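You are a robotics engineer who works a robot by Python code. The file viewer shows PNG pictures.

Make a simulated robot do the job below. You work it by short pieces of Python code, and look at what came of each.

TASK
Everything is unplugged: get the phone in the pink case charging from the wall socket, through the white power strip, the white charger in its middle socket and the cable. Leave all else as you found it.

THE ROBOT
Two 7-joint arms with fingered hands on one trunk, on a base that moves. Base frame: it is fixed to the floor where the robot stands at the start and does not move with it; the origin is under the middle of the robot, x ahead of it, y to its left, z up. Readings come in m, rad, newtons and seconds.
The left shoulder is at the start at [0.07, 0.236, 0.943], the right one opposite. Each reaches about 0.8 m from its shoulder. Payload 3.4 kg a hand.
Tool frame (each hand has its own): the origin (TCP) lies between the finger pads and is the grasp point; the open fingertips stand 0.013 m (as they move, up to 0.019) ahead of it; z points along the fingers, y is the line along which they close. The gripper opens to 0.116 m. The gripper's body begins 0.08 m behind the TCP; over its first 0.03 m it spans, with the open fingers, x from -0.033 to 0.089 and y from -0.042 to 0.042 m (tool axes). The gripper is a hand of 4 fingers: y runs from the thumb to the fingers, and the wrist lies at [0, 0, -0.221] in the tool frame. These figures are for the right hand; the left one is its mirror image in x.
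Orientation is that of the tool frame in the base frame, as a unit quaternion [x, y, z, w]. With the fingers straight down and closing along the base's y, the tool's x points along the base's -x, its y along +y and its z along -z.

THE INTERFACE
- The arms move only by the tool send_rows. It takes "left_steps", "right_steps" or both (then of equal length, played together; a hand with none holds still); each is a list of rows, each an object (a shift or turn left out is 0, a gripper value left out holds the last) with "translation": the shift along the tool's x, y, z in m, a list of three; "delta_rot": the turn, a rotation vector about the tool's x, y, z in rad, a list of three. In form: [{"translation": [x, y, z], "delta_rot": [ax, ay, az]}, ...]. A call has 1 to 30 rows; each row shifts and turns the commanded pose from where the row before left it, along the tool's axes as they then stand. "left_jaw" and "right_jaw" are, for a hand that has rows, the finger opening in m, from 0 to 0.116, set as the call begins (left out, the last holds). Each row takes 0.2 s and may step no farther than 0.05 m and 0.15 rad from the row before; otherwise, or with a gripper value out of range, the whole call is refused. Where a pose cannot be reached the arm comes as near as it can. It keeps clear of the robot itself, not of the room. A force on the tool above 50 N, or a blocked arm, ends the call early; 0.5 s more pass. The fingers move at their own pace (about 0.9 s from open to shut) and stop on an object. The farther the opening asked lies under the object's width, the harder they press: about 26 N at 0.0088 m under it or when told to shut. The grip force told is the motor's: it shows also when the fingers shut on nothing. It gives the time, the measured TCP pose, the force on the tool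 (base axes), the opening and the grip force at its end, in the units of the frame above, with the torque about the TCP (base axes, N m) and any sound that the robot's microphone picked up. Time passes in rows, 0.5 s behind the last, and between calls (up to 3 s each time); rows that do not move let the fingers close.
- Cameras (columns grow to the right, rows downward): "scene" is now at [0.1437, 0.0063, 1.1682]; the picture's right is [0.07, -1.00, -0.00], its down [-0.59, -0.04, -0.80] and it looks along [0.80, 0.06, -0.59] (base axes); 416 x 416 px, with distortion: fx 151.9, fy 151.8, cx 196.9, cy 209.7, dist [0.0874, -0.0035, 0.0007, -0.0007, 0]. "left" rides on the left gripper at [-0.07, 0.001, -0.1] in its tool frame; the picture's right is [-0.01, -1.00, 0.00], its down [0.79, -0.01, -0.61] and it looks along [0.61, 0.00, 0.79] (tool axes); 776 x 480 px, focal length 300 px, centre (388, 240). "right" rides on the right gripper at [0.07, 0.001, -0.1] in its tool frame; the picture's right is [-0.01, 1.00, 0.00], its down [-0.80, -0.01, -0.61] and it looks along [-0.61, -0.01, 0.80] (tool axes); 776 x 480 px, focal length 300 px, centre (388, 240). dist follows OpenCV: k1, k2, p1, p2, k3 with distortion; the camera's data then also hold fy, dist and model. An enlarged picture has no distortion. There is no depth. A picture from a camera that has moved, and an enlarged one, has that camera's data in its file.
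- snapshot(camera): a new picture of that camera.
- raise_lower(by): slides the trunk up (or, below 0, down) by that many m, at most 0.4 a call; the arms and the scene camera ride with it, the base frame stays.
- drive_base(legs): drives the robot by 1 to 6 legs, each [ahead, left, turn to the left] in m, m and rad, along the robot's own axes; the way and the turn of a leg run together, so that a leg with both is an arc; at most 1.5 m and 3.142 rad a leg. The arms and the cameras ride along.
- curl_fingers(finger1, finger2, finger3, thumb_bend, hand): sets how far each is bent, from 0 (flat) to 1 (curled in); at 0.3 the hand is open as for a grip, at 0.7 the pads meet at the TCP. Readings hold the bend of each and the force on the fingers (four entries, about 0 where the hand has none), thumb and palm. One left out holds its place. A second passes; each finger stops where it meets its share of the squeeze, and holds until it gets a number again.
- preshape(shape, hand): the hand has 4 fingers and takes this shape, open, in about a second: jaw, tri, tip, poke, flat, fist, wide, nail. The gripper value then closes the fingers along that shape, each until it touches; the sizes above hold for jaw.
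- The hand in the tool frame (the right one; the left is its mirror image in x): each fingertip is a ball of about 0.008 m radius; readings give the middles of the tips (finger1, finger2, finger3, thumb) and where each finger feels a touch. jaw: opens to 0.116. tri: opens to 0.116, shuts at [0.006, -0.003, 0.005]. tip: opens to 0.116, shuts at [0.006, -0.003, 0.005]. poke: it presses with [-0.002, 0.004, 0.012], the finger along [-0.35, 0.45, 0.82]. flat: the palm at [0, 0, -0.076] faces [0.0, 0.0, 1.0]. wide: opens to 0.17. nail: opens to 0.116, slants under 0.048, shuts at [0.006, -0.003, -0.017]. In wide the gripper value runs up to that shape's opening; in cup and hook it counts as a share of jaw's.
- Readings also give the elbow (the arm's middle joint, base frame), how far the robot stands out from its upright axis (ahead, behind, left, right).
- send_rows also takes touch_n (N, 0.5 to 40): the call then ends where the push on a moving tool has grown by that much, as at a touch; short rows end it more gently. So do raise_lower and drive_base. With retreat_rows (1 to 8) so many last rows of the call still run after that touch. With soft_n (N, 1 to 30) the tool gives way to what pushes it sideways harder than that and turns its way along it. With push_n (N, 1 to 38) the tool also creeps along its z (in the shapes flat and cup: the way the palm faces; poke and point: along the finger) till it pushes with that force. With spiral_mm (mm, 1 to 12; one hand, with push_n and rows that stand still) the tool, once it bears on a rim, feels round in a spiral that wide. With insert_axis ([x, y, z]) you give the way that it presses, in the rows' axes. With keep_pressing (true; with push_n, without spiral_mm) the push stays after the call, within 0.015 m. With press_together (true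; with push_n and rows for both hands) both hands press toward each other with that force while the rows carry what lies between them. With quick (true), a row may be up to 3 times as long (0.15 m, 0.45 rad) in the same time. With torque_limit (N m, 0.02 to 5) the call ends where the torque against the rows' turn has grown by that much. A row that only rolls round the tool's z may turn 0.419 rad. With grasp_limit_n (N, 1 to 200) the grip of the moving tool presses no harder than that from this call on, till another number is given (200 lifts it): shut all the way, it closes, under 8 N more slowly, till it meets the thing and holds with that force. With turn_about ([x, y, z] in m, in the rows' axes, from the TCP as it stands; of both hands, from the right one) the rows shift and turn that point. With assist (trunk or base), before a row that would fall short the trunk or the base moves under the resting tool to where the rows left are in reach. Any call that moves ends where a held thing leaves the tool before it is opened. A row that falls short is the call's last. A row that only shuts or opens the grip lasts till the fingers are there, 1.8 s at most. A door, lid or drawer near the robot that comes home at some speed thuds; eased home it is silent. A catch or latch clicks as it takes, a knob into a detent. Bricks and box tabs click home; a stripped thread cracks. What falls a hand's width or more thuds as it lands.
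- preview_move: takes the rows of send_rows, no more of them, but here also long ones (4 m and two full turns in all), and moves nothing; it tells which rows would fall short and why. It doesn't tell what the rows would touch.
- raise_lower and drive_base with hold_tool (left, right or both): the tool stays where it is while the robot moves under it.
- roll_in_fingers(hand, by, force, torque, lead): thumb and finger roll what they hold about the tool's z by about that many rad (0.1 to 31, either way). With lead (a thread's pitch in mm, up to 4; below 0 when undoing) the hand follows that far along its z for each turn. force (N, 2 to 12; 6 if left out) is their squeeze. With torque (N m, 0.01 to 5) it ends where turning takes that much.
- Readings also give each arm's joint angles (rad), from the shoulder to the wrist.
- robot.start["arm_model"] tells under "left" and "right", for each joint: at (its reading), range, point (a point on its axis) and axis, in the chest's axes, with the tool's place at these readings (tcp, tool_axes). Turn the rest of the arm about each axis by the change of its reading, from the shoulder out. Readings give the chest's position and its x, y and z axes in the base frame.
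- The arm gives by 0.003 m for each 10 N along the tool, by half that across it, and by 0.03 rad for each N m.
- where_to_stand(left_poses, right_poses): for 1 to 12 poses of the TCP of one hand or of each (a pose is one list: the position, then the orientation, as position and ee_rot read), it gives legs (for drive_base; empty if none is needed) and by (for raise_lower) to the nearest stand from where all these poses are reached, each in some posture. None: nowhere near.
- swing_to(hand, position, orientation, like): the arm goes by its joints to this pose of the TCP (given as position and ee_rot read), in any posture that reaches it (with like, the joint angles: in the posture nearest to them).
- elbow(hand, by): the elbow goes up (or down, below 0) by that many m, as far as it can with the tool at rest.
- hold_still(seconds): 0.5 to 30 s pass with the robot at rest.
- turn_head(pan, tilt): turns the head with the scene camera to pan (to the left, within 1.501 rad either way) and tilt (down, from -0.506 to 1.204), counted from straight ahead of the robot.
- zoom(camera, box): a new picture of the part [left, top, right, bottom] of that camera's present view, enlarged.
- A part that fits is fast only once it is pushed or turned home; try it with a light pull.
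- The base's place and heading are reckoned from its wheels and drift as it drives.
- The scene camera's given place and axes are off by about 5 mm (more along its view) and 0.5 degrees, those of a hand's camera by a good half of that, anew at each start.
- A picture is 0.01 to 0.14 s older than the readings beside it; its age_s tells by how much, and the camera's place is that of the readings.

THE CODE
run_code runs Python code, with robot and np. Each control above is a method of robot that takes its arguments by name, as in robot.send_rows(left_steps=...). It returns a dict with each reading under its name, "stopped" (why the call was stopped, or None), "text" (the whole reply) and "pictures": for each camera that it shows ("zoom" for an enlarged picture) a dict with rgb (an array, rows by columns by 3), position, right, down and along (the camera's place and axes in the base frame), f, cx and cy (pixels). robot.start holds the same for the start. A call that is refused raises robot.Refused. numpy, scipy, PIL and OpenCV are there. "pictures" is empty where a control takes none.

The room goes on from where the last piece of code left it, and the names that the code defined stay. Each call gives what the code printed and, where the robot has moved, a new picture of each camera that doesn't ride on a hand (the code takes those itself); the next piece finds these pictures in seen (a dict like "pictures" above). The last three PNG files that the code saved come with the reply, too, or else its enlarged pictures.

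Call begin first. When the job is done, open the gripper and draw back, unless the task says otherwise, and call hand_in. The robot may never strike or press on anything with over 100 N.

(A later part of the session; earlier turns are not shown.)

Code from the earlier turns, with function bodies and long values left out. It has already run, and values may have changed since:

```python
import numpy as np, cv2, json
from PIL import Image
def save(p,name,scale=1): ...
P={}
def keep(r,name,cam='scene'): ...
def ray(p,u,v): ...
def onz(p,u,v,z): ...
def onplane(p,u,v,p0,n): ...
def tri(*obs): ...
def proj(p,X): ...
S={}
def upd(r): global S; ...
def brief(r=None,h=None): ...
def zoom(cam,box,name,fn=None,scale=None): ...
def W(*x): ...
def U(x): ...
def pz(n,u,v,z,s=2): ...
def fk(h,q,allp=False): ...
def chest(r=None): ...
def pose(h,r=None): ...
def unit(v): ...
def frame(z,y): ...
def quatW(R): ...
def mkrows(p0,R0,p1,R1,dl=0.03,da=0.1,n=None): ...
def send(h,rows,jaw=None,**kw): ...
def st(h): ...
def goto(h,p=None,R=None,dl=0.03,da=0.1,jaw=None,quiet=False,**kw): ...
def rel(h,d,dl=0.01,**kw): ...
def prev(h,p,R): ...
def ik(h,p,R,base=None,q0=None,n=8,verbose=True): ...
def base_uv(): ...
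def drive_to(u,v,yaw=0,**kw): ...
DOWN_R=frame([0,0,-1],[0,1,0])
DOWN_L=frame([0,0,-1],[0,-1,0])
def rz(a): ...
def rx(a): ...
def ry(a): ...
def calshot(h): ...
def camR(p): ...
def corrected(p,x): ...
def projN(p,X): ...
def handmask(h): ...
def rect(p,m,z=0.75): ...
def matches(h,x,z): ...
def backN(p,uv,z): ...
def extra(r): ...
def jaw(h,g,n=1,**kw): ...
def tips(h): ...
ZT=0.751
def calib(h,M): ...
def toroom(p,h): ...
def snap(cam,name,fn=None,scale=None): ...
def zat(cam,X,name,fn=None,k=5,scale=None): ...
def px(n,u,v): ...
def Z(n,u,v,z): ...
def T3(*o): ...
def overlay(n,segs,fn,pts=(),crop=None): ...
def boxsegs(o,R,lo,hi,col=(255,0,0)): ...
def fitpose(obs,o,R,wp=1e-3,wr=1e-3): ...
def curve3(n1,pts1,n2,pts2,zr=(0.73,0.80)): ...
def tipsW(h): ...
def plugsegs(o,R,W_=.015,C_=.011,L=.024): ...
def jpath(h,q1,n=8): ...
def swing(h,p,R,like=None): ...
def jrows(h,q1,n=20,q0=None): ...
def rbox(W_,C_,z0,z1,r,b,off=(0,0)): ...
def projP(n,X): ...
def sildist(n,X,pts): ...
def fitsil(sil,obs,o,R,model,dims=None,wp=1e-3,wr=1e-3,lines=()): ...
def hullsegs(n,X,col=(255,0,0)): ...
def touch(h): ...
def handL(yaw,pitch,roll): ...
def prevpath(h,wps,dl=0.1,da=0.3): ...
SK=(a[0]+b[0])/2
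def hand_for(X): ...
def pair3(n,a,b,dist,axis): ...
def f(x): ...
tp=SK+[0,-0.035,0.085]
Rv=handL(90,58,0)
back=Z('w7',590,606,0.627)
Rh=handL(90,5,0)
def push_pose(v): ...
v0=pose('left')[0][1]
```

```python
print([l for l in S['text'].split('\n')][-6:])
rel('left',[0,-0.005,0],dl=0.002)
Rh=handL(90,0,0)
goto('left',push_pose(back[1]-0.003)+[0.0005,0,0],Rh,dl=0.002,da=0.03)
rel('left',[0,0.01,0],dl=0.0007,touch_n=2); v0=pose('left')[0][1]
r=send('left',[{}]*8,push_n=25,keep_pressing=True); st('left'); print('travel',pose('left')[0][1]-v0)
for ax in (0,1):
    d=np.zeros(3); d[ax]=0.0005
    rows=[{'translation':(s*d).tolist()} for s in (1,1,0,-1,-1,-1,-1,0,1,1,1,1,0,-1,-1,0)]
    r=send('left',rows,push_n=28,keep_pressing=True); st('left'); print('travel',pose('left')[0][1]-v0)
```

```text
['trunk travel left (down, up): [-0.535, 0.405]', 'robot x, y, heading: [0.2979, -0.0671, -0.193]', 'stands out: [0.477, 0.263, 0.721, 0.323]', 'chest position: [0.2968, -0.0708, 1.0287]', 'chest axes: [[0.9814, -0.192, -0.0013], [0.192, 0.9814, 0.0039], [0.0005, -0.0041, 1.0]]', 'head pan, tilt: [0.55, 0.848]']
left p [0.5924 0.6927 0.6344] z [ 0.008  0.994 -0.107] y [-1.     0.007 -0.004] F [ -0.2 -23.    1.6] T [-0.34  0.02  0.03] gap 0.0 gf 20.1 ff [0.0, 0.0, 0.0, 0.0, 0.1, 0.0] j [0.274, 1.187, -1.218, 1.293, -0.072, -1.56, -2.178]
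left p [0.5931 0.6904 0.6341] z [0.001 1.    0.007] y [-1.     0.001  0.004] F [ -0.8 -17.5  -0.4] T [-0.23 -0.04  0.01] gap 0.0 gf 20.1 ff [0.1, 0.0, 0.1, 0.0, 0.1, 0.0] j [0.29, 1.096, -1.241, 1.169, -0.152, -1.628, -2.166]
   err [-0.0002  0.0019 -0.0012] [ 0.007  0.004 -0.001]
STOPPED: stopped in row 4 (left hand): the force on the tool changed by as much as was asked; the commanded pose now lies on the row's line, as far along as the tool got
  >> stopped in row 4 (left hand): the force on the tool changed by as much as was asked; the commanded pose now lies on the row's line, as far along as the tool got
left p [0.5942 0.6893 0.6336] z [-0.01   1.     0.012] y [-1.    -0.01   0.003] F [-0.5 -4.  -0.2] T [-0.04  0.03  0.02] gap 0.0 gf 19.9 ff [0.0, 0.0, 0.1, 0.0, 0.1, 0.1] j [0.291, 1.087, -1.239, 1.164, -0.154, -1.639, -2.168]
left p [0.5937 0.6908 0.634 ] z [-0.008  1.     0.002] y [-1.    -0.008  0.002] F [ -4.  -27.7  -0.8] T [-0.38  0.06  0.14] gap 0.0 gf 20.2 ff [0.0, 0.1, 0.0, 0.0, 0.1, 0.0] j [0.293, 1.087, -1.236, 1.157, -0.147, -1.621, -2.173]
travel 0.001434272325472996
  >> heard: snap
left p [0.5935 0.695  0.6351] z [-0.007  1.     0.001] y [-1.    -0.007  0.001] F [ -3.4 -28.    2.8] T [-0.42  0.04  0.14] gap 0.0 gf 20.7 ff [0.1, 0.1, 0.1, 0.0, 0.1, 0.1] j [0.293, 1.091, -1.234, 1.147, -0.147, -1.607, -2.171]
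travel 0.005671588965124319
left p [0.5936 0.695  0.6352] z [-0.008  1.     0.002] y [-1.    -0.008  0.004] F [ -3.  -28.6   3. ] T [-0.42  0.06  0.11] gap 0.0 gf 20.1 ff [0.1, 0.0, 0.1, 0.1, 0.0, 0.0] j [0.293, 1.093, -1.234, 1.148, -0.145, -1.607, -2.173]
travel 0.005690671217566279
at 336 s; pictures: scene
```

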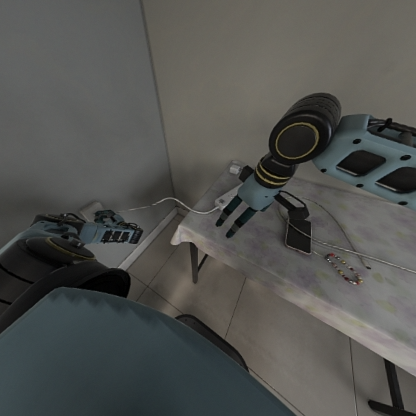

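```python
rel('left',[0,-0.04,0],dl=0.008)
goto('left',SK+[0,-0.085,0.06],handL(90,35,0),dl=0.015,touch_n=4,jaw=0.06,quiet=True)
goto('left',tp,Rv,dl=0.015,touch_n=4); upd(robot.hold_still(seconds=0.5))
zat('left',SK+[0,-0.015,0],'w7','a.png',k=5); zat('scene',SK+[0,-0.03,-0.04],'w9','c.png',k=6);
```

```text
left p [0.5919 0.668  0.6338] z [-0.005  1.     0.021] y [-1.    -0.005  0.005] F [ 0.8  0.2 -0.5] T [ 0.01  0.02 -0.02] gap 0.0 gf 20.3 ff [0.0, 0.0, 0.0, 0.0, 0.1, 0.1] j [0.279, 1.087, -1.237, 1.237, -0.161, -1.721, -2.169]
left p [0.5939 0.7072 0.6998] z [-0.003  0.527 -0.85 ] y [-1.     0.002  0.005] F [ 0.2 -0.4  0.2] T [-0.   -0.03  0.01] gap 0.0591 gf 0.1 ff [0.0, 0.1, 0.0, 0.1, 0.0, 0.1] j [0.332, 1.84, -1.061, 1.592, 1.148, -0.859, -2.934]
   err [ 0.0006  0.0029 -0.0019] [-0.003  0.005 -0.002]
at 343 s; pictures: scene, a.png, c.png
```

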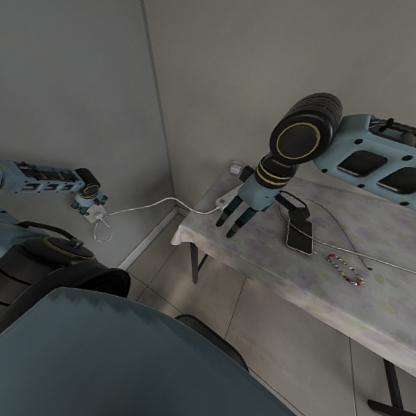

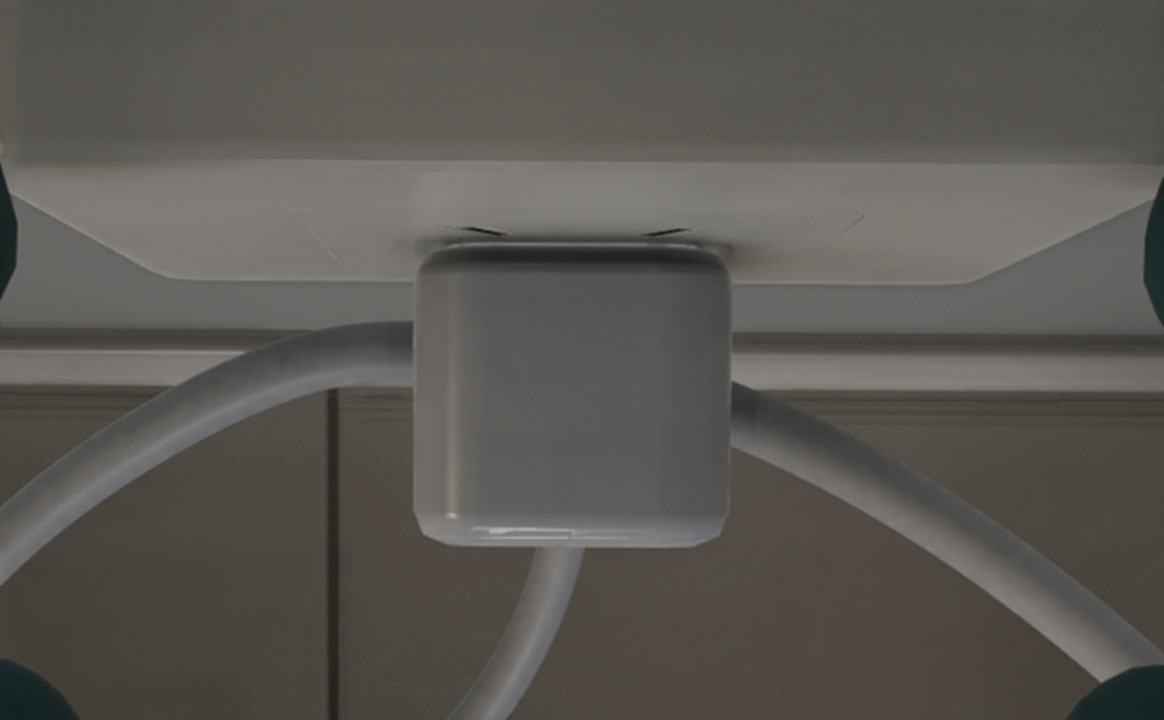

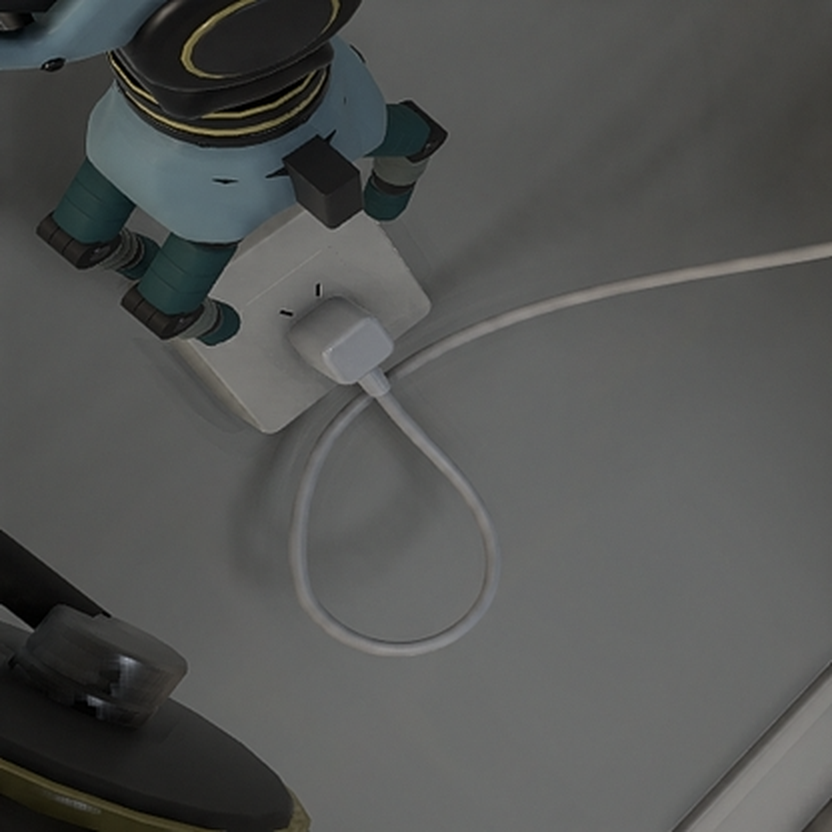

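```python
goto('left',[0.58,0.60,0.80],rz(20)@handL(90,62,0),dl=0.02,touch_n=6,quiet=True)
goto('right',[0.72,-0.30,0.96],DOWN_R,quiet=True)
r=upd(robot.raise_lower(by=0.14)); extra(r)
prev('left',[0.66,0.36,0.98],DOWN_L)
goto('left',[0.66,0.36,0.98],DOWN_L)
upd(robot.turn_head(pan=0.15,tilt=0.85))
zat('scene',[0.92,0.15,0.76],'v3','a.png',k=3); print(base_uv())
```

```text
every row is in reach
left fingertips at the last pose, as now bent (base frame): [[0.691, 0.194, 0.975], [0.728, 0.186, 0.975], [0.742, 0.261, 0.975], [0.706, 0.267, 0.975]]
left p [0.6603 0.3599 0.9795] z [ 0.    -0.004 -1.   ] y [-0.    -1.     0.004] F [ 0.4  0.2 -0.2] T [ 0.03  0.01 -0.02] gap 0.0591 gf 0.1 ff [0.1, 0.1, 0.1, 0.0, 0.1, 0.0] j [0.55, 1.67, -0.471, 2.187, 1.689, -1.581, -1.0]
   err [ 0.0003 -0.0001 -0.0005] [-0.004 -0.    -0.   ]
[ 0.3052 -0.009  -0.001   1.1679]
at 360 s; pictures: scene, a.png
```

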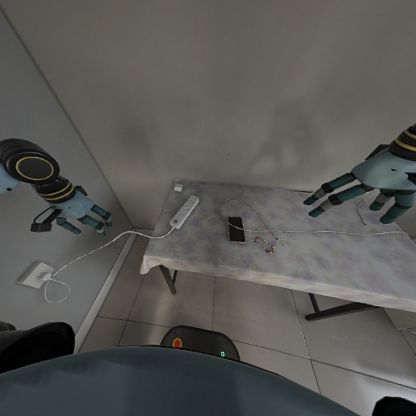

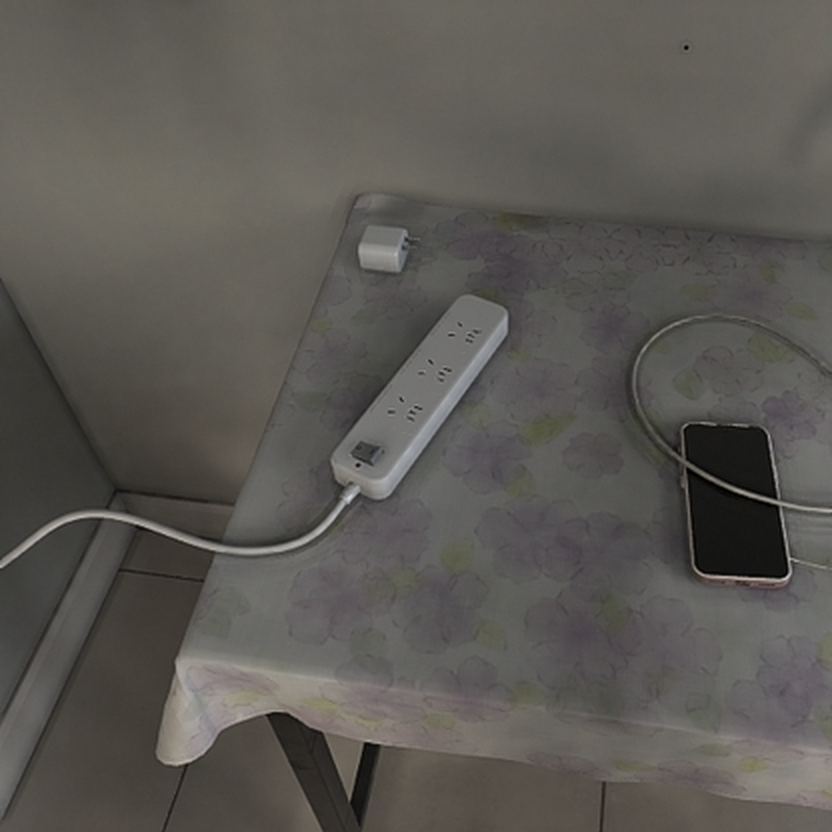

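```python
Rpick=rx(-15)@rz(-90)@DOWN_L; print(Rpick.round(2))
for base in ((0.52,-0.03,0,1.1),(0.55,-0.03,0,1.1),(0.55,-0.03,0,1.05),(0.55,-0.12,0,1.1)):
    print(base); ik('left',[1.12,0.232,0.78],Rpick,base,q0=[1.4,0.4,-1.7,1.2,1.5,-1.2,-2.2],n=1)
    ik('left',[0.96,0.11,0.815],handL(65,15,0),base,q0=[.35,1.1,-1.2,1.5,0,-1.6,-2.2],n=1)
for base in ((0.45,-0.15,0,1.1),(0.45,-0.25,0,1.1),(0.5,-0.25,0,1.15)):
    print(base); ik('left',[0.96,0.11,0.815],handL(65,15,0),base,q0=[.35,1.1,-1.2,1.5,0,-1.6,-2.2],n=1)
```

```text
[[ 0.   -1.    0.  ]
 [-0.97 -0.   -0.26]
 [ 0.26  0.   -0.97]]
(0.52, -0.03, 0, 1.1)
  margin 0.07 [ 1.26  0.59 -1.31  0.85  1.58 -1.41 -2.93] elbow [0.82 0.33 1.03]
  none
(0.55, -0.03, 0, 1.1)
  margin 0.18 [ 1.23  0.73 -1.33  1.11  1.59 -1.38 -2.82] elbow [0.83 0.37 1.03]
  none
(0.55, -0.03, 0, 1.05)
  margin 0.23 [ 1.34  0.77 -1.37  1.17  1.65 -1.45 -2.78] elbow [0.83 0.38 1.01]
  none
(0.55, -0.12, 0, 1.1)
  none
  none
(0.45, -0.15, 0, 1.1)
  none
(0.45, -0.25, 0, 1.1)
  margin 0.00 [ 0.77  0.71 -1.29  1.69 -0.22 -2.01 -2.79] elbow [0.68 0.14 0.95]
(0.5, -0.25, 0, 1.15)
  margin 0.00 [ 0.54  0.72 -1.21  1.74 -0.38 -2.01 -2.74] elbow [0.69 0.15 0.96]
at 360 s; pictures: none, as the robot has not moved
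```

```python
goto('left',[0.68,0.22,0.98],DOWN_L,quiet=True)
goto('right',[0.66,-0.36,1.05],DOWN_R,quiet=True)
drive_to(0.54,-0.04)
r=upd(robot.raise_lower(by=-0.04)); extra(r)
Rpk=rz(90)@DOWN_L
ik('left',[1.12,0.21,0.78],Rpk,n=1)
goto('left',[1.10,0.20,0.87],Rpk,jaw=0.07,touch_n=8); upd(robot.hold_still(seconds=0.5))
snap('left','c0','b.png'); zat('left',[1.12,0.215,0.775],'c1','a.png',k=4); print(base_uv())
```

```text
base [ 0.5426 -0.0369  0.008   1.1685]
  margin 0.62 [ 1.27  0.57 -1.48  1.05  1.39 -1.39  0.48] elbow [0.84 0.32 1.06]
left p [1.0997 0.2006 0.8686] z [ 0.001  0.004 -1.   ] y [ 1.    -0.003  0.001] F [1.  0.7 0.3] T [-0.01  0.03  0.  ] gap 0.0701 gf 0.1 ff [0.0, 0.0, 0.0, 0.0, 0.1, 0.1] j [1.176, 0.634, -1.066, 1.325, 1.192, -1.737, 0.565]
   err [-0.0003  0.0006 -0.0014] [ 0.004 -0.001 -0.003]
[ 0.5426 -0.0369  0.008   1.1308]
at 376 s; pictures: scene, b.png, a.png
```

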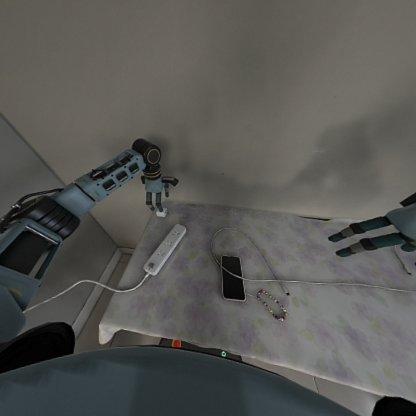

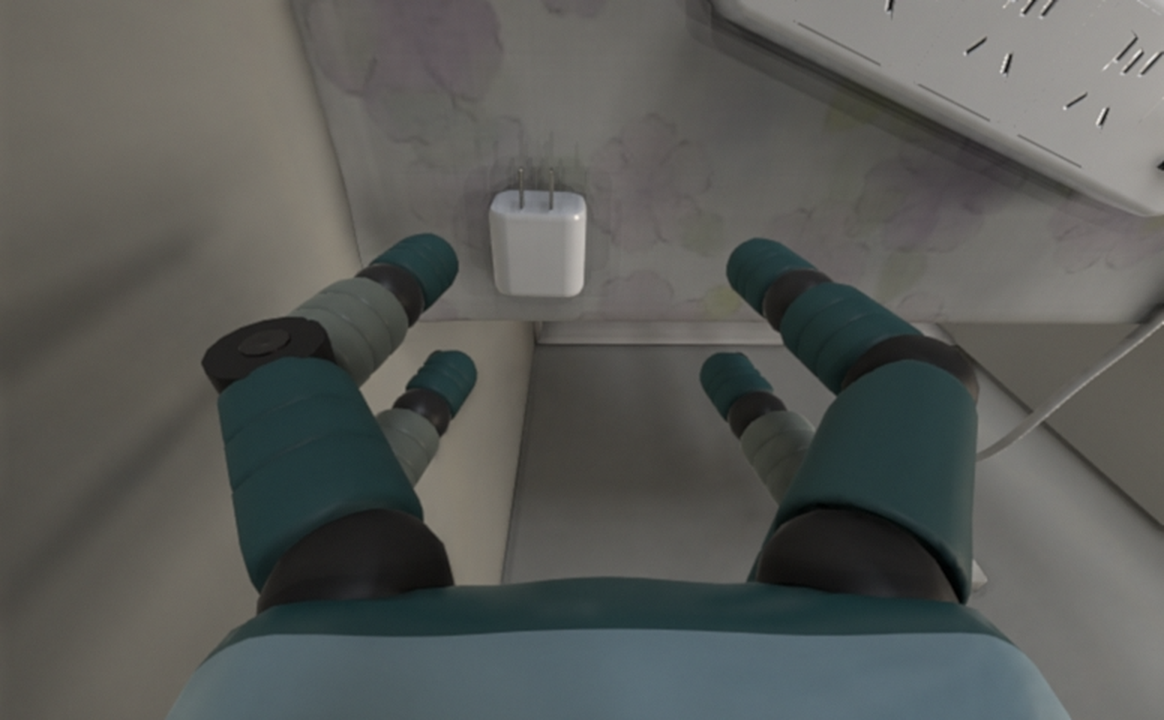

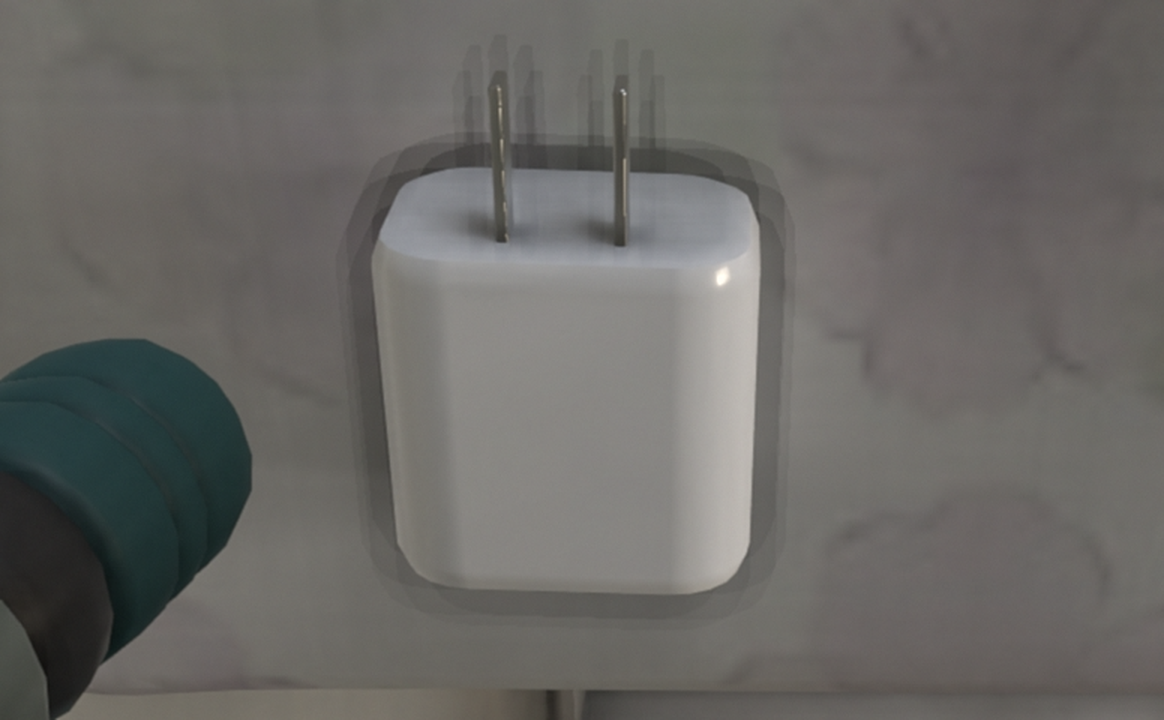

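```python
goto('left',[1.05,0.21,0.85],rz(15)@DOWN_L,quiet=True,touch_n=8,jaw=0.1); upd(robot.hold_still(seconds=0.5))
zat('left',[1.12,0.215,0.775],'c2','a.png',k=4)
Rv=rz(-50)@DOWN_L; prev('left',[1.07,0.29,0.84],Rv)
goto('left',[1.07,0.29,0.84],Rv,touch_n=8); upd(robot.hold_still(seconds=0.5))
zat('left',[1.12,0.215,0.775],'c3','b.png',k=4);
```

```text
every row is in reach
left fingertips at the last pose, as now bent (base frame): [[1.046, 0.07, 0.835], [1.064, 0.037, 0.836], [1.166, 0.093, 0.835], [1.148, 0.125, 0.835]]
left p [1.0697 0.2908 0.8412] z [-0.007 -0.002 -1.   ] y [-0.767 -0.642  0.006] F [-0.2 -0.4  0.2] T [-0.01 -0.03 -0.01] gap 0.1004 gf 0.0 ff [0.0, 0.1, 0.1, 0.0, 0.0, 0.1] j [1.152, 0.909, -1.171, 1.417, 1.318, -1.595, -1.998]
   err [-0.0003  0.0008  0.0012] [-0.002  0.007 -0.001]
at 384 s; pictures: scene, a.png, b.png
```

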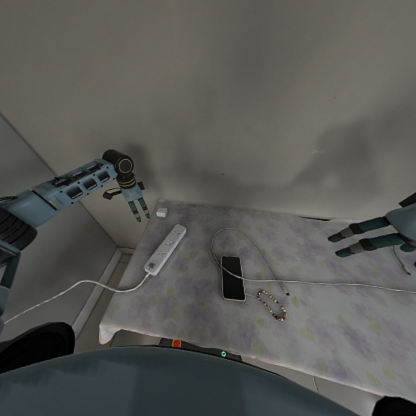

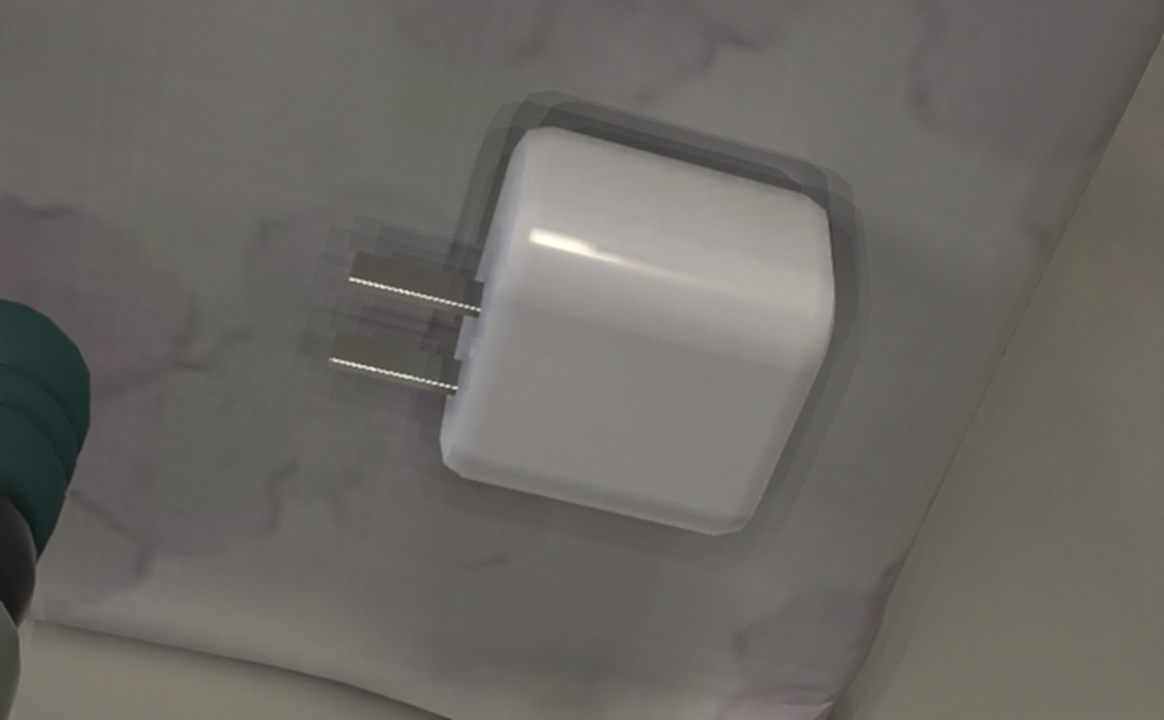

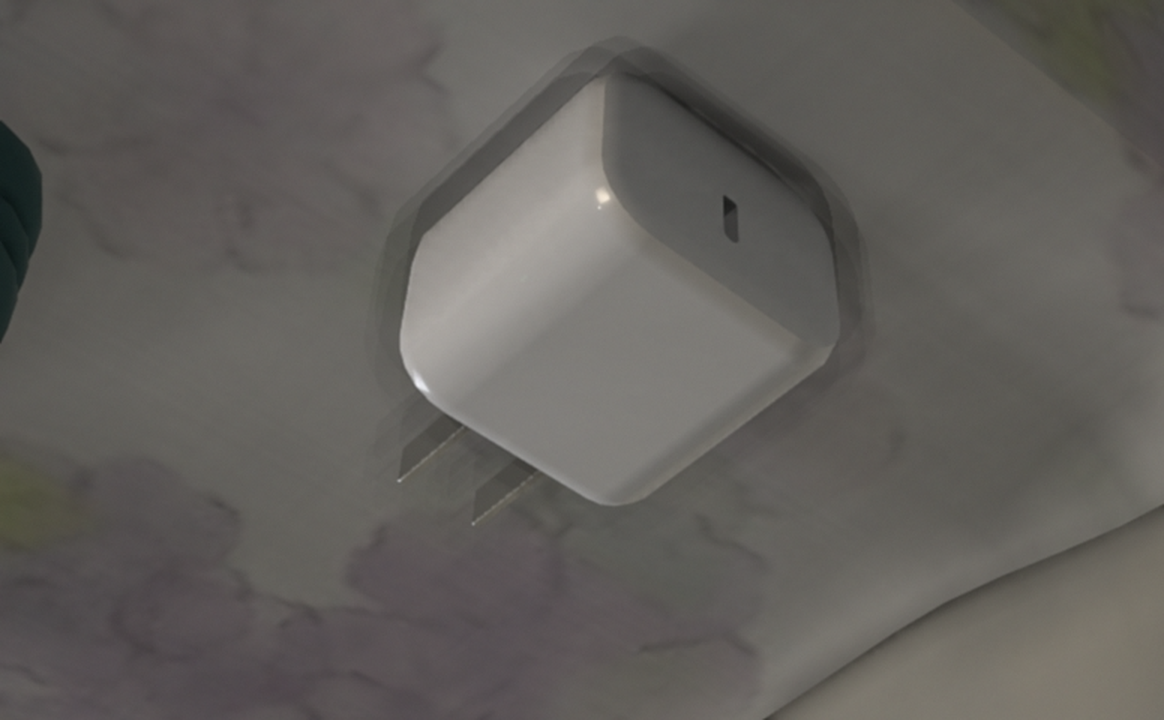

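```python
sil={'c1':[(470,167),(660,172),(405,183),(380,230),(373,270),(396,530),(410,568),(450,587),(680,594),(725,582),(750,540),(760,250),(752,200),(720,180)],
'c2':[(545,127),(680,162),(808,196),(828,215),(834,300),(826,350),(748,520),(716,534),(600,509),(465,478),(441,440),(505,170),(525,135)],
'c3':[(610,71),(520,150),(423,237),(401,330),(410,375),(440,411),(560,483),(615,505),(650,495),(825,363),(839,335),(833,245),(815,213),(650,85)]}
a1=[.00635,.0032,.016];a2=[-.00635,.0032,.016];b1=[.00635,.0032,0];b2=[-.00635,.0032,0]
obs=[('c1',498,86,a1),('c1',622,90,a2),('c1',502,242,b1),('c1',620,245,b2),('c2',350,280,a2),('c2',331,360,a1),('c2',481,312,b2),('c2',457,389,b1),('c3',398,482,a2),('c3',472,524,a1)]
mod=lambda W_,C_,L,r,b,oy:rbox(W_,C_,-L,0,r,b,(0,oy))
oc,Rc,CD=fitsil(sil,obs,np.array([1.12,0.20,0.775]),frame([0,-1,0],[0,0,1]),mod,[.02,.017,.04,.009,.003,-.006])
print(oc,Rc,CD); CM=mod(*CD)
port=onplane(*px('c3',731,219),oc+Rc@[0,0,-CD[2]],Rc[:,2]); print('port',Rc.T@(port-oc),[Rc.T@(onplane(*px('c3',u,v),port,Rc[:,2])-oc) for u,v in ((724,195),(738,243))])
print('bottom z',(oc+CM@Rc.T)[:,2].min(),'top',(oc+CM@Rc.T)[:,2].max())
```

```text
res [-2.4  0.9  2.5  0.7  3.4  4.2  5.7  4.9  0.5  0.1 -0.4 -3.5 -3.9 -1.6
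  5.8  6.   5.3  5.8  0.3  0.1 -0.6 -4.3 -4.  -5.7 -2.3  0.5  0.6 -3.5
 -5.2 -2.6 -2.8 -1.4  1.4  3.2 -0.8  1.   2.3 -6.  -1.  -4.1 -5.1  1.3
 -2.2  2.4 -0.3  4.3 -2.2  4.9  0.4 -2.1  4.8 -2.6  3.9 -0.6  4.2 -0.4
  4.1  4.6 -5.4  5.9 -5.7]
sd(2px) [0.0001 0.0001 0.0002 0.0063 0.003  0.0083 0.0001 0.0003 0.0002 0.0005
 0.0003 0.0003]
[1.1211 0.201  0.774 ] [[ 0.9992  0.025  -0.0299]
 [-0.0304  0.0182 -0.9994]
 [-0.0244  0.9995  0.0189]] [ 0.0212  0.0158  0.0408  0.0091  0.0029 -0.0072]
port [-0.0004 -0.003  -0.0408] [array([-0.0012, -0.007 , -0.0408]), array([ 0.0005,  0.0008, -0.0408])]
bottom z 0.7499900806752597 top 0.7827687485587749
at 384 s; pictures: none, as the robot has not moved
```

```python
cc=oc+Rc@[0,CD[5],-CD[2]/2]; cc[2]=ZT+0.0158; print(cc)
yawc=np.degrees(np.arctan2(Rc[1,0],Rc[0,0])); Rpk=rz(90+yawc)@DOWN_L
pg=cc-Rpk@[-0.019,0,0.0045]
goto('left',[1.08,0.24,0.85],DOWN_L,quiet=True,jaw=0.062)
goto('left',pg+[0,0,0.06],Rpk,quiet=True,touch_n=8)
goto('left',pg,Rpk,dl=0.008,touch_n=3); upd(robot.hold_still(seconds=0.5))
zat('left',cc,'c4','a.png',k=2)
jaw('left',0.0,6,grasp_limit_n=10); st('left'); tips('left'); touch('left')
rel('left',[0,0,0.05],dl=0.008)
zat('left',cc+[0,0,0.05],'c5','b.png',k=2); zat('scene',[0.95,0.05,0.77],'c6','c.png',k=3);
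```

```text
[1.1215 0.2213 0.7668]
left p [1.1223 0.2435 0.7704] z [-0.     0.003 -1.   ] y [ 0.999 -0.032 -0.   ] F [0.9 0.9 0.2] T [-0.03  0.01  0.  ] gap 0.0616 gf 0.2 ff [0.0, 0.0, 0.1, 0.0, 0.0, 0.0] j [1.065, 0.569, -1.079, 1.033, 1.107, -1.517, 0.33]
   err [ 0.0002  0.0032 -0.0009] [ 0.003  0.    -0.001]
left p [1.1223 0.2436 0.7702] z [-0.     0.003 -1.   ] y [ 0.999 -0.032 -0.   ] F [-0.5 -0.1 -0.4] T [ 0.03 -0.   -0.02] gap 0.0247 gf 10.2 ff [6.4, 0.0, 0.0, 0.0, 6.4, 0.0] j [1.065, 0.569, -1.079, 1.033, 1.107, -1.517, 0.33]
left jaw gap 0.0247 bend [0.56, 0.71, 0.71, 0.57] [[-0.0188, 0.0284, 0.0046], [0.018, 0.0059, 0.0039], [0.0189, -0.0061, 0.0039], [-0.0187, -0.0254, 0.0038]]
['left_touch: [[-0.019, 0.0233, 0.005], -, -, [-0.0191, -0.0199, 0.004]]']
left p [1.1228 0.2427 0.8213] z [ 0.003  0.    -1.   ] y [ 0.999 -0.032  0.003] F [ 0.1 -0.9 -0.4] T [ 0.03  0.03 -0.05] gap 0.0248 gf 9.6 ff [9.7, 0.0, 0.0, 0.0, 9.6, 0.1] j [1.134, 0.611, -1.072, 1.117, 1.147, -1.614, 0.367]
at 398 s; pictures: scene, a.png, b.png, c.png
```

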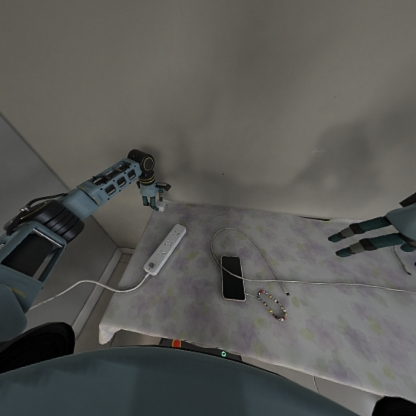

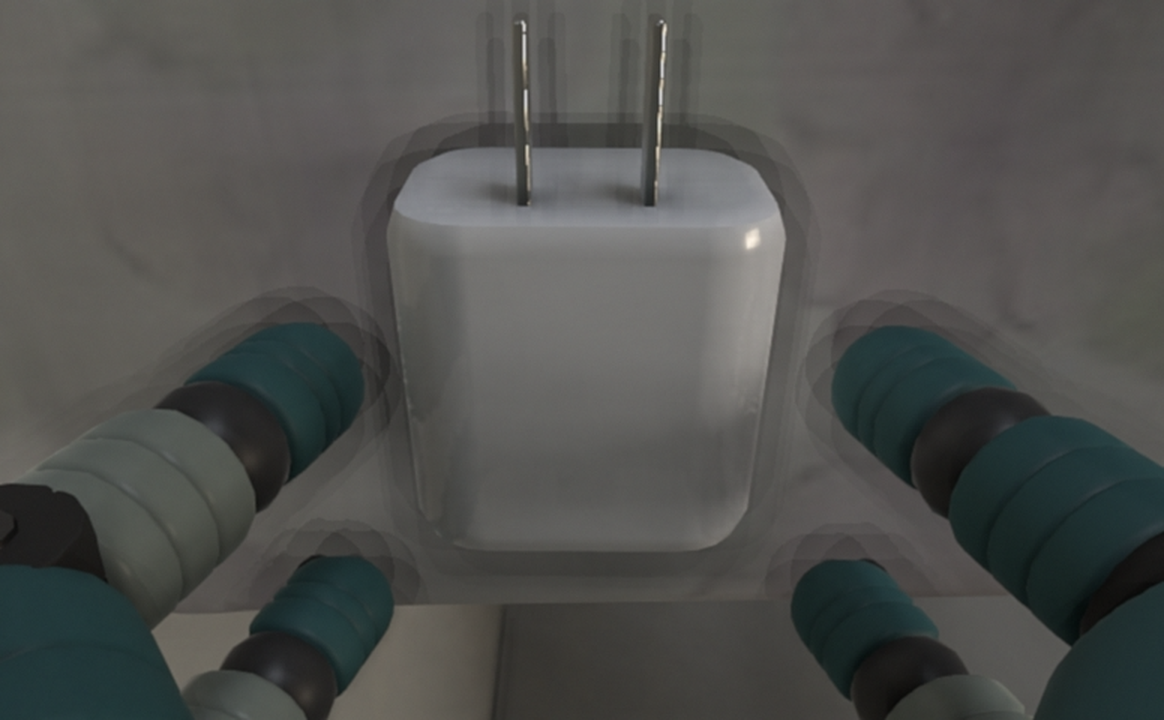

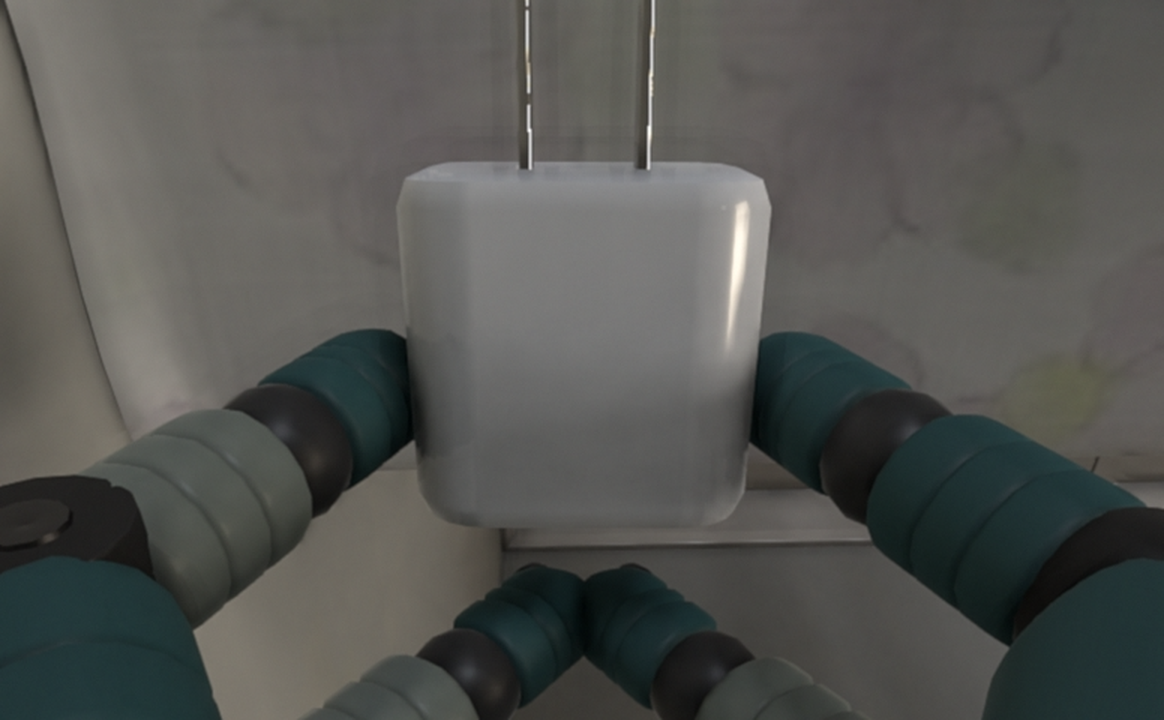

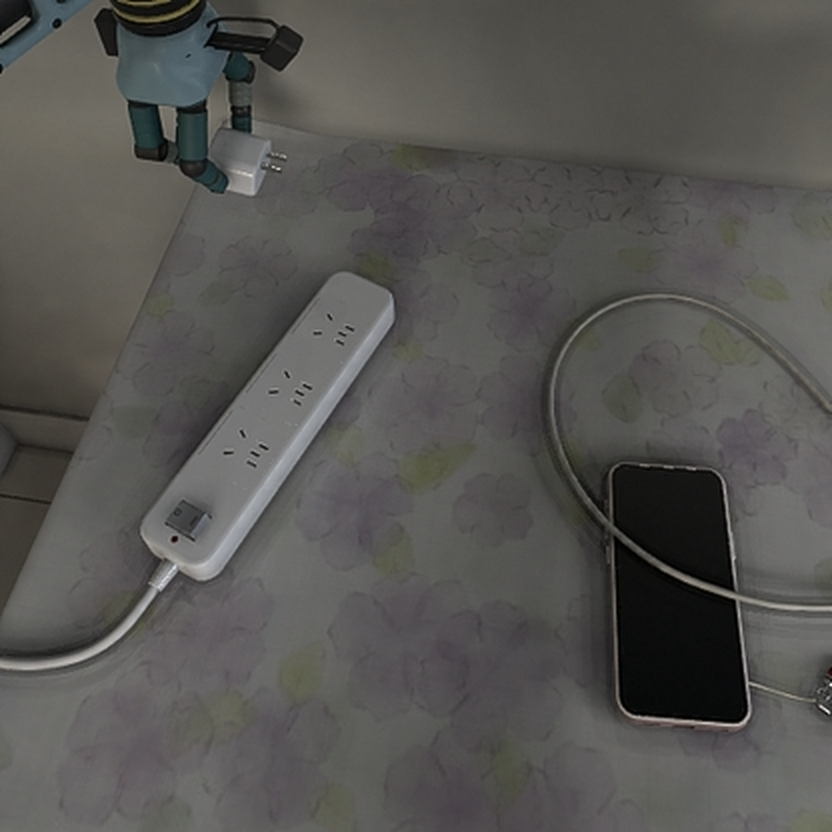

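```python
goto('left',[1.08,0.18,0.84],None,dl=0.01)
zat('scene',[1.08,0.16,0.84],'c6',None,k=6); a=P['c6']['rgb']
upd(robot.hold_still(seconds=4))
zat('scene',[1.08,0.16,0.84],'c6',None,k=6); b=P['c6']['rgb']
Image.fromarray(np.hstack([a,b])).resize((1456,728),Image.LANCZOS).save('a.png')
zat('left',[1.08,0.16,0.835],'c5','b.png',k=2); tips('left'); touch('left')
```

```text
left p [1.0798 0.1794 0.8416] z [ 0.003  0.003 -1.   ] y [ 0.999 -0.032  0.002] F [-0.3  0.6 -0.6] T [0.01 0.02 0.03] gap 0.0248 gf 10.1 ff [9.5, 0.0, 0.0, 0.1, 9.7, 0.1] j [1.084, 0.641, -1.056, 1.435, 1.152, -1.709, 0.621]
   err [-0.0002 -0.0006  0.0016] [0.003 0.    0.   ]
left jaw gap 0.0248 bend [0.56, 0.71, 0.71, 0.57] [[-0.0188, 0.0284, 0.0046], [0.018, 0.0059, 0.0039], [0.0191, -0.0047, 0.0043], [-0.0187, -0.0254, 0.0038]]
['left_touch: [[-0.0185, 0.0225, 0.0056], -, -, [-0.0194, -0.0204, 0.0041]]']
at 404 s; pictures: scene, a.png, b.png
```

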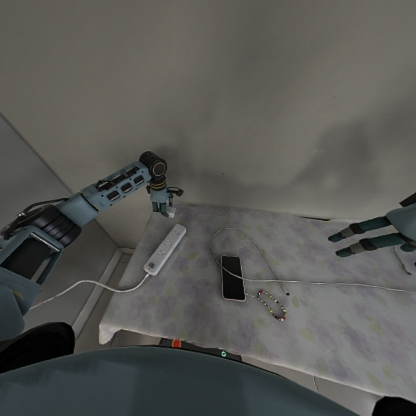

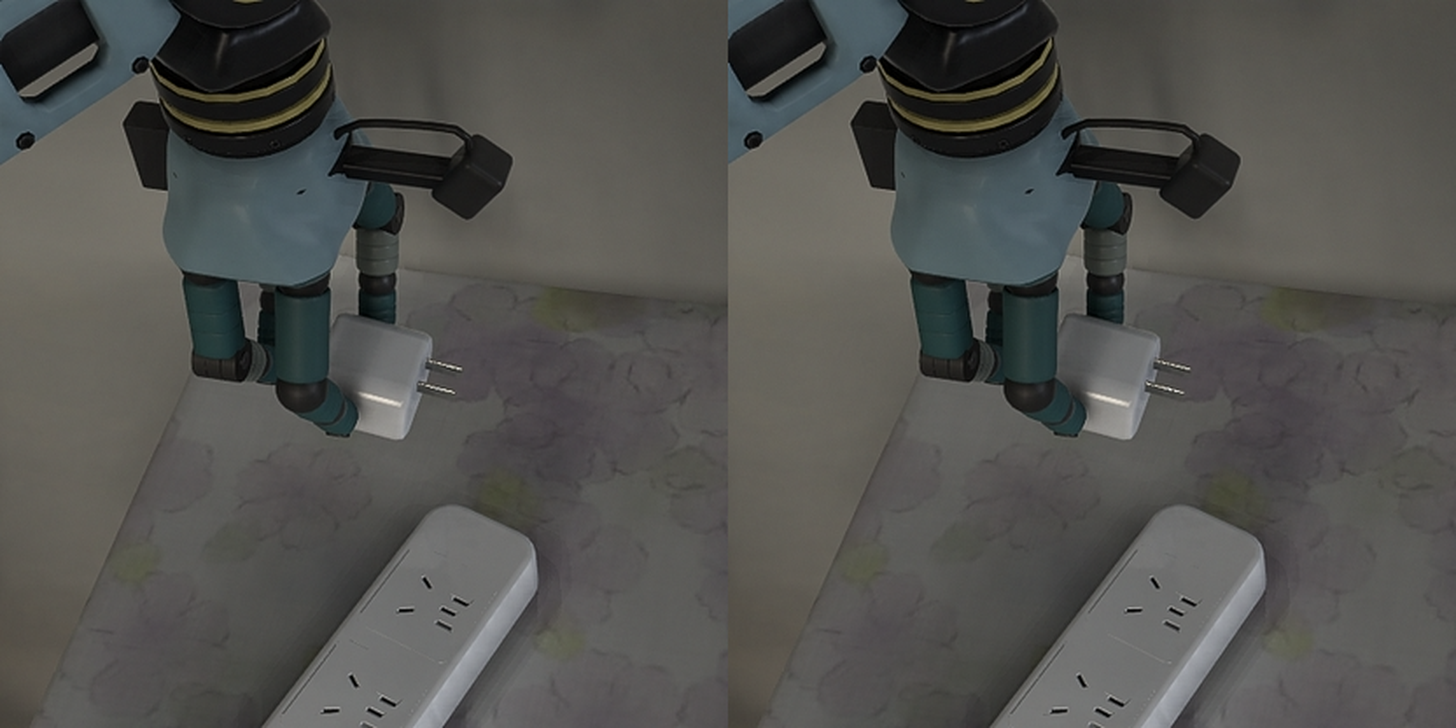

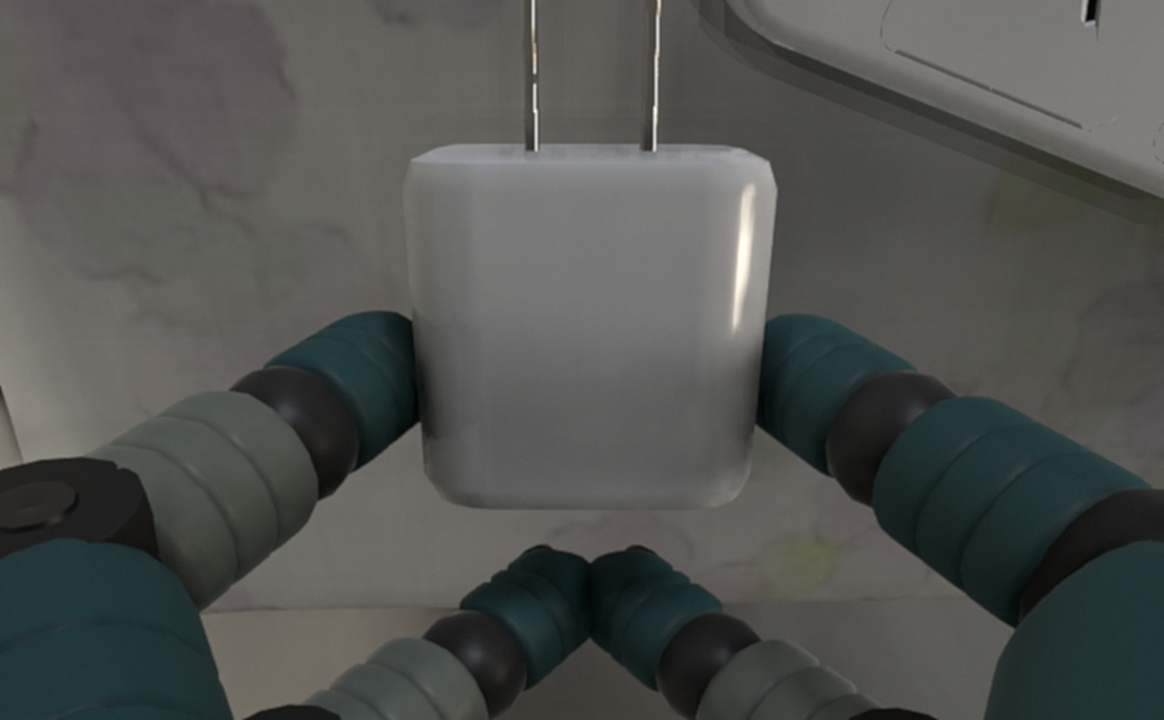

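```python
goto('left',[1.0,0.12,0.86],None,dl=0.015,quiet=True)
goto('left',[0.865,0.04,0.84],rz(-8)@Rpk,dl=0.015,quiet=True)
goto('left',[0.865,0.04,0.785],None,dl=0.008,touch_n=3)
p,R=pose('left'); rel('left',[0,0,0.7705-p[2]],dl=0.001,touch_n=5,grasp_limit_n=6)
zat('left',[0.865,0.02,0.767],'c5','b.png',k=2)
```

```text
left p [0.8638 0.0419 0.7843] z [-0.007 -0.007 -1.   ] y [ 0.987 -0.163 -0.006] F [-0.1 -0.1 -0.3] T [ 0.03 -0.04 -0.04] gap 0.0247 gf 9.6 ff [10.6, 0.0, 0.0, 0.1, 10.6, 0.0] j [0.935, 0.651, -1.391, 2.169, 1.04, -1.655, 1.274]
   err [-0.0012  0.0019 -0.0007] [-0.     0.003 -0.   ]
left p [0.8649 0.0409 0.7722] z [-0.008 -0.011 -1.   ] y [ 0.987 -0.163 -0.006] F [-0.2 -1.3  0.9] T [-0.03  0.05  0.  ] gap 0.0241 gf 5.7 ff [6.1, 0.0, 0.0, 0.0, 6.3, 0.0] j [0.937, 0.653, -1.428, 2.149, 1.021, -1.614, 1.271]
at 415 s; pictures: scene, b.png
```

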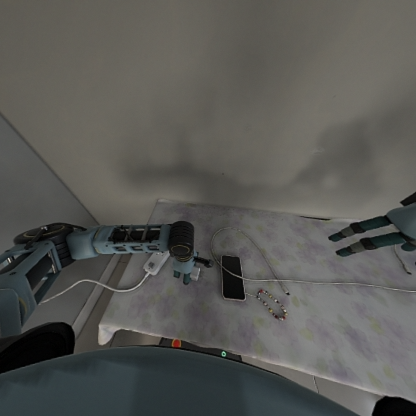

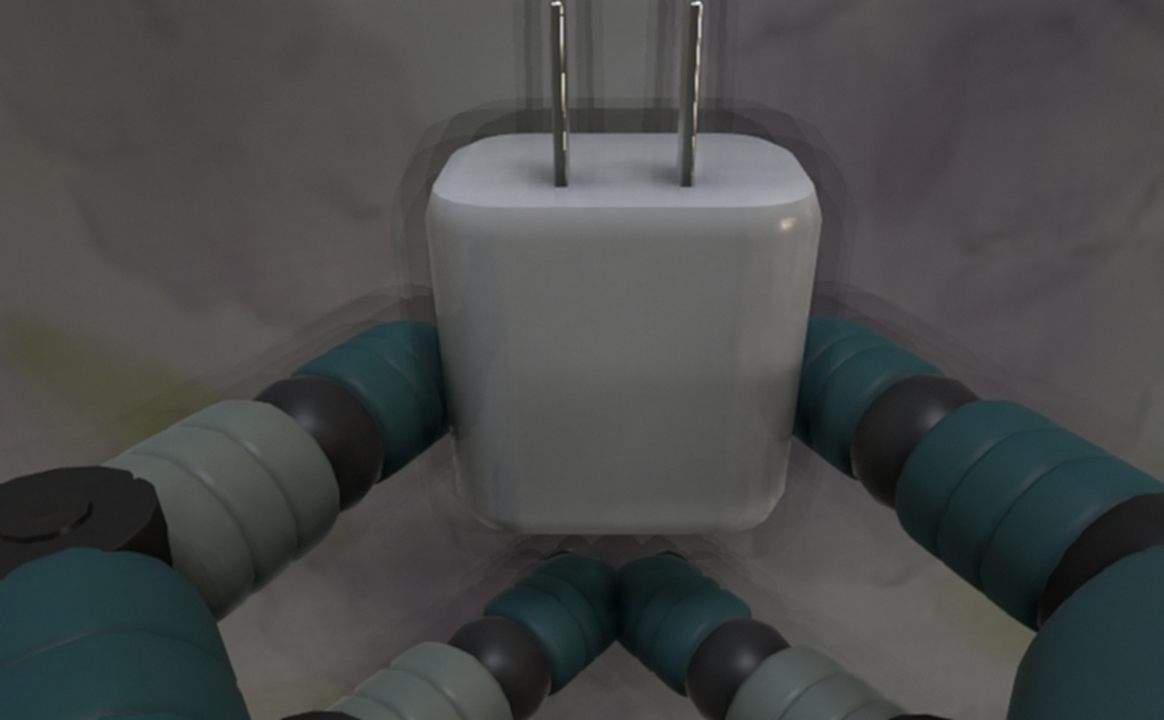

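```python
jaw('left',0.062,5,grasp_limit_n=200)
rel('left',[0,0,0.07],dl=0.01,touch_n=4)
goto('left',[0.93,0.12,0.86],rz(-25)@DOWN_L,jaw=0.1,quiet=True); upd(robot.hold_still(seconds=0.5))
snap('left','m0','a.png'); zat('left',[0.955,0.105,0.781],'m1','b.png',k=5)
goto('left',[0.96,0.125,0.86],rz(65)@DOWN_L,quiet=True); upd(robot.hold_still(seconds=0.5))
zat('left',[0.955,0.105,0.781],'m2','c.png',k=5);
```

```text
left p [0.8638 0.0426 0.8402] z [-0.006 -0.009 -1.   ] y [ 0.987 -0.16  -0.004] F [-0.7  0.4  0.8] T [ 0.01  0.   -0.02] gap 0.0618 gf 0.0 ff [0.0, 0.0, 0.0, 0.0, 0.0, 0.0] j [1.025, 0.642, -1.306, 2.239, 1.185, -1.761, 1.326]
at 429 s; pictures: scene, a.png, b.png, c.png
```

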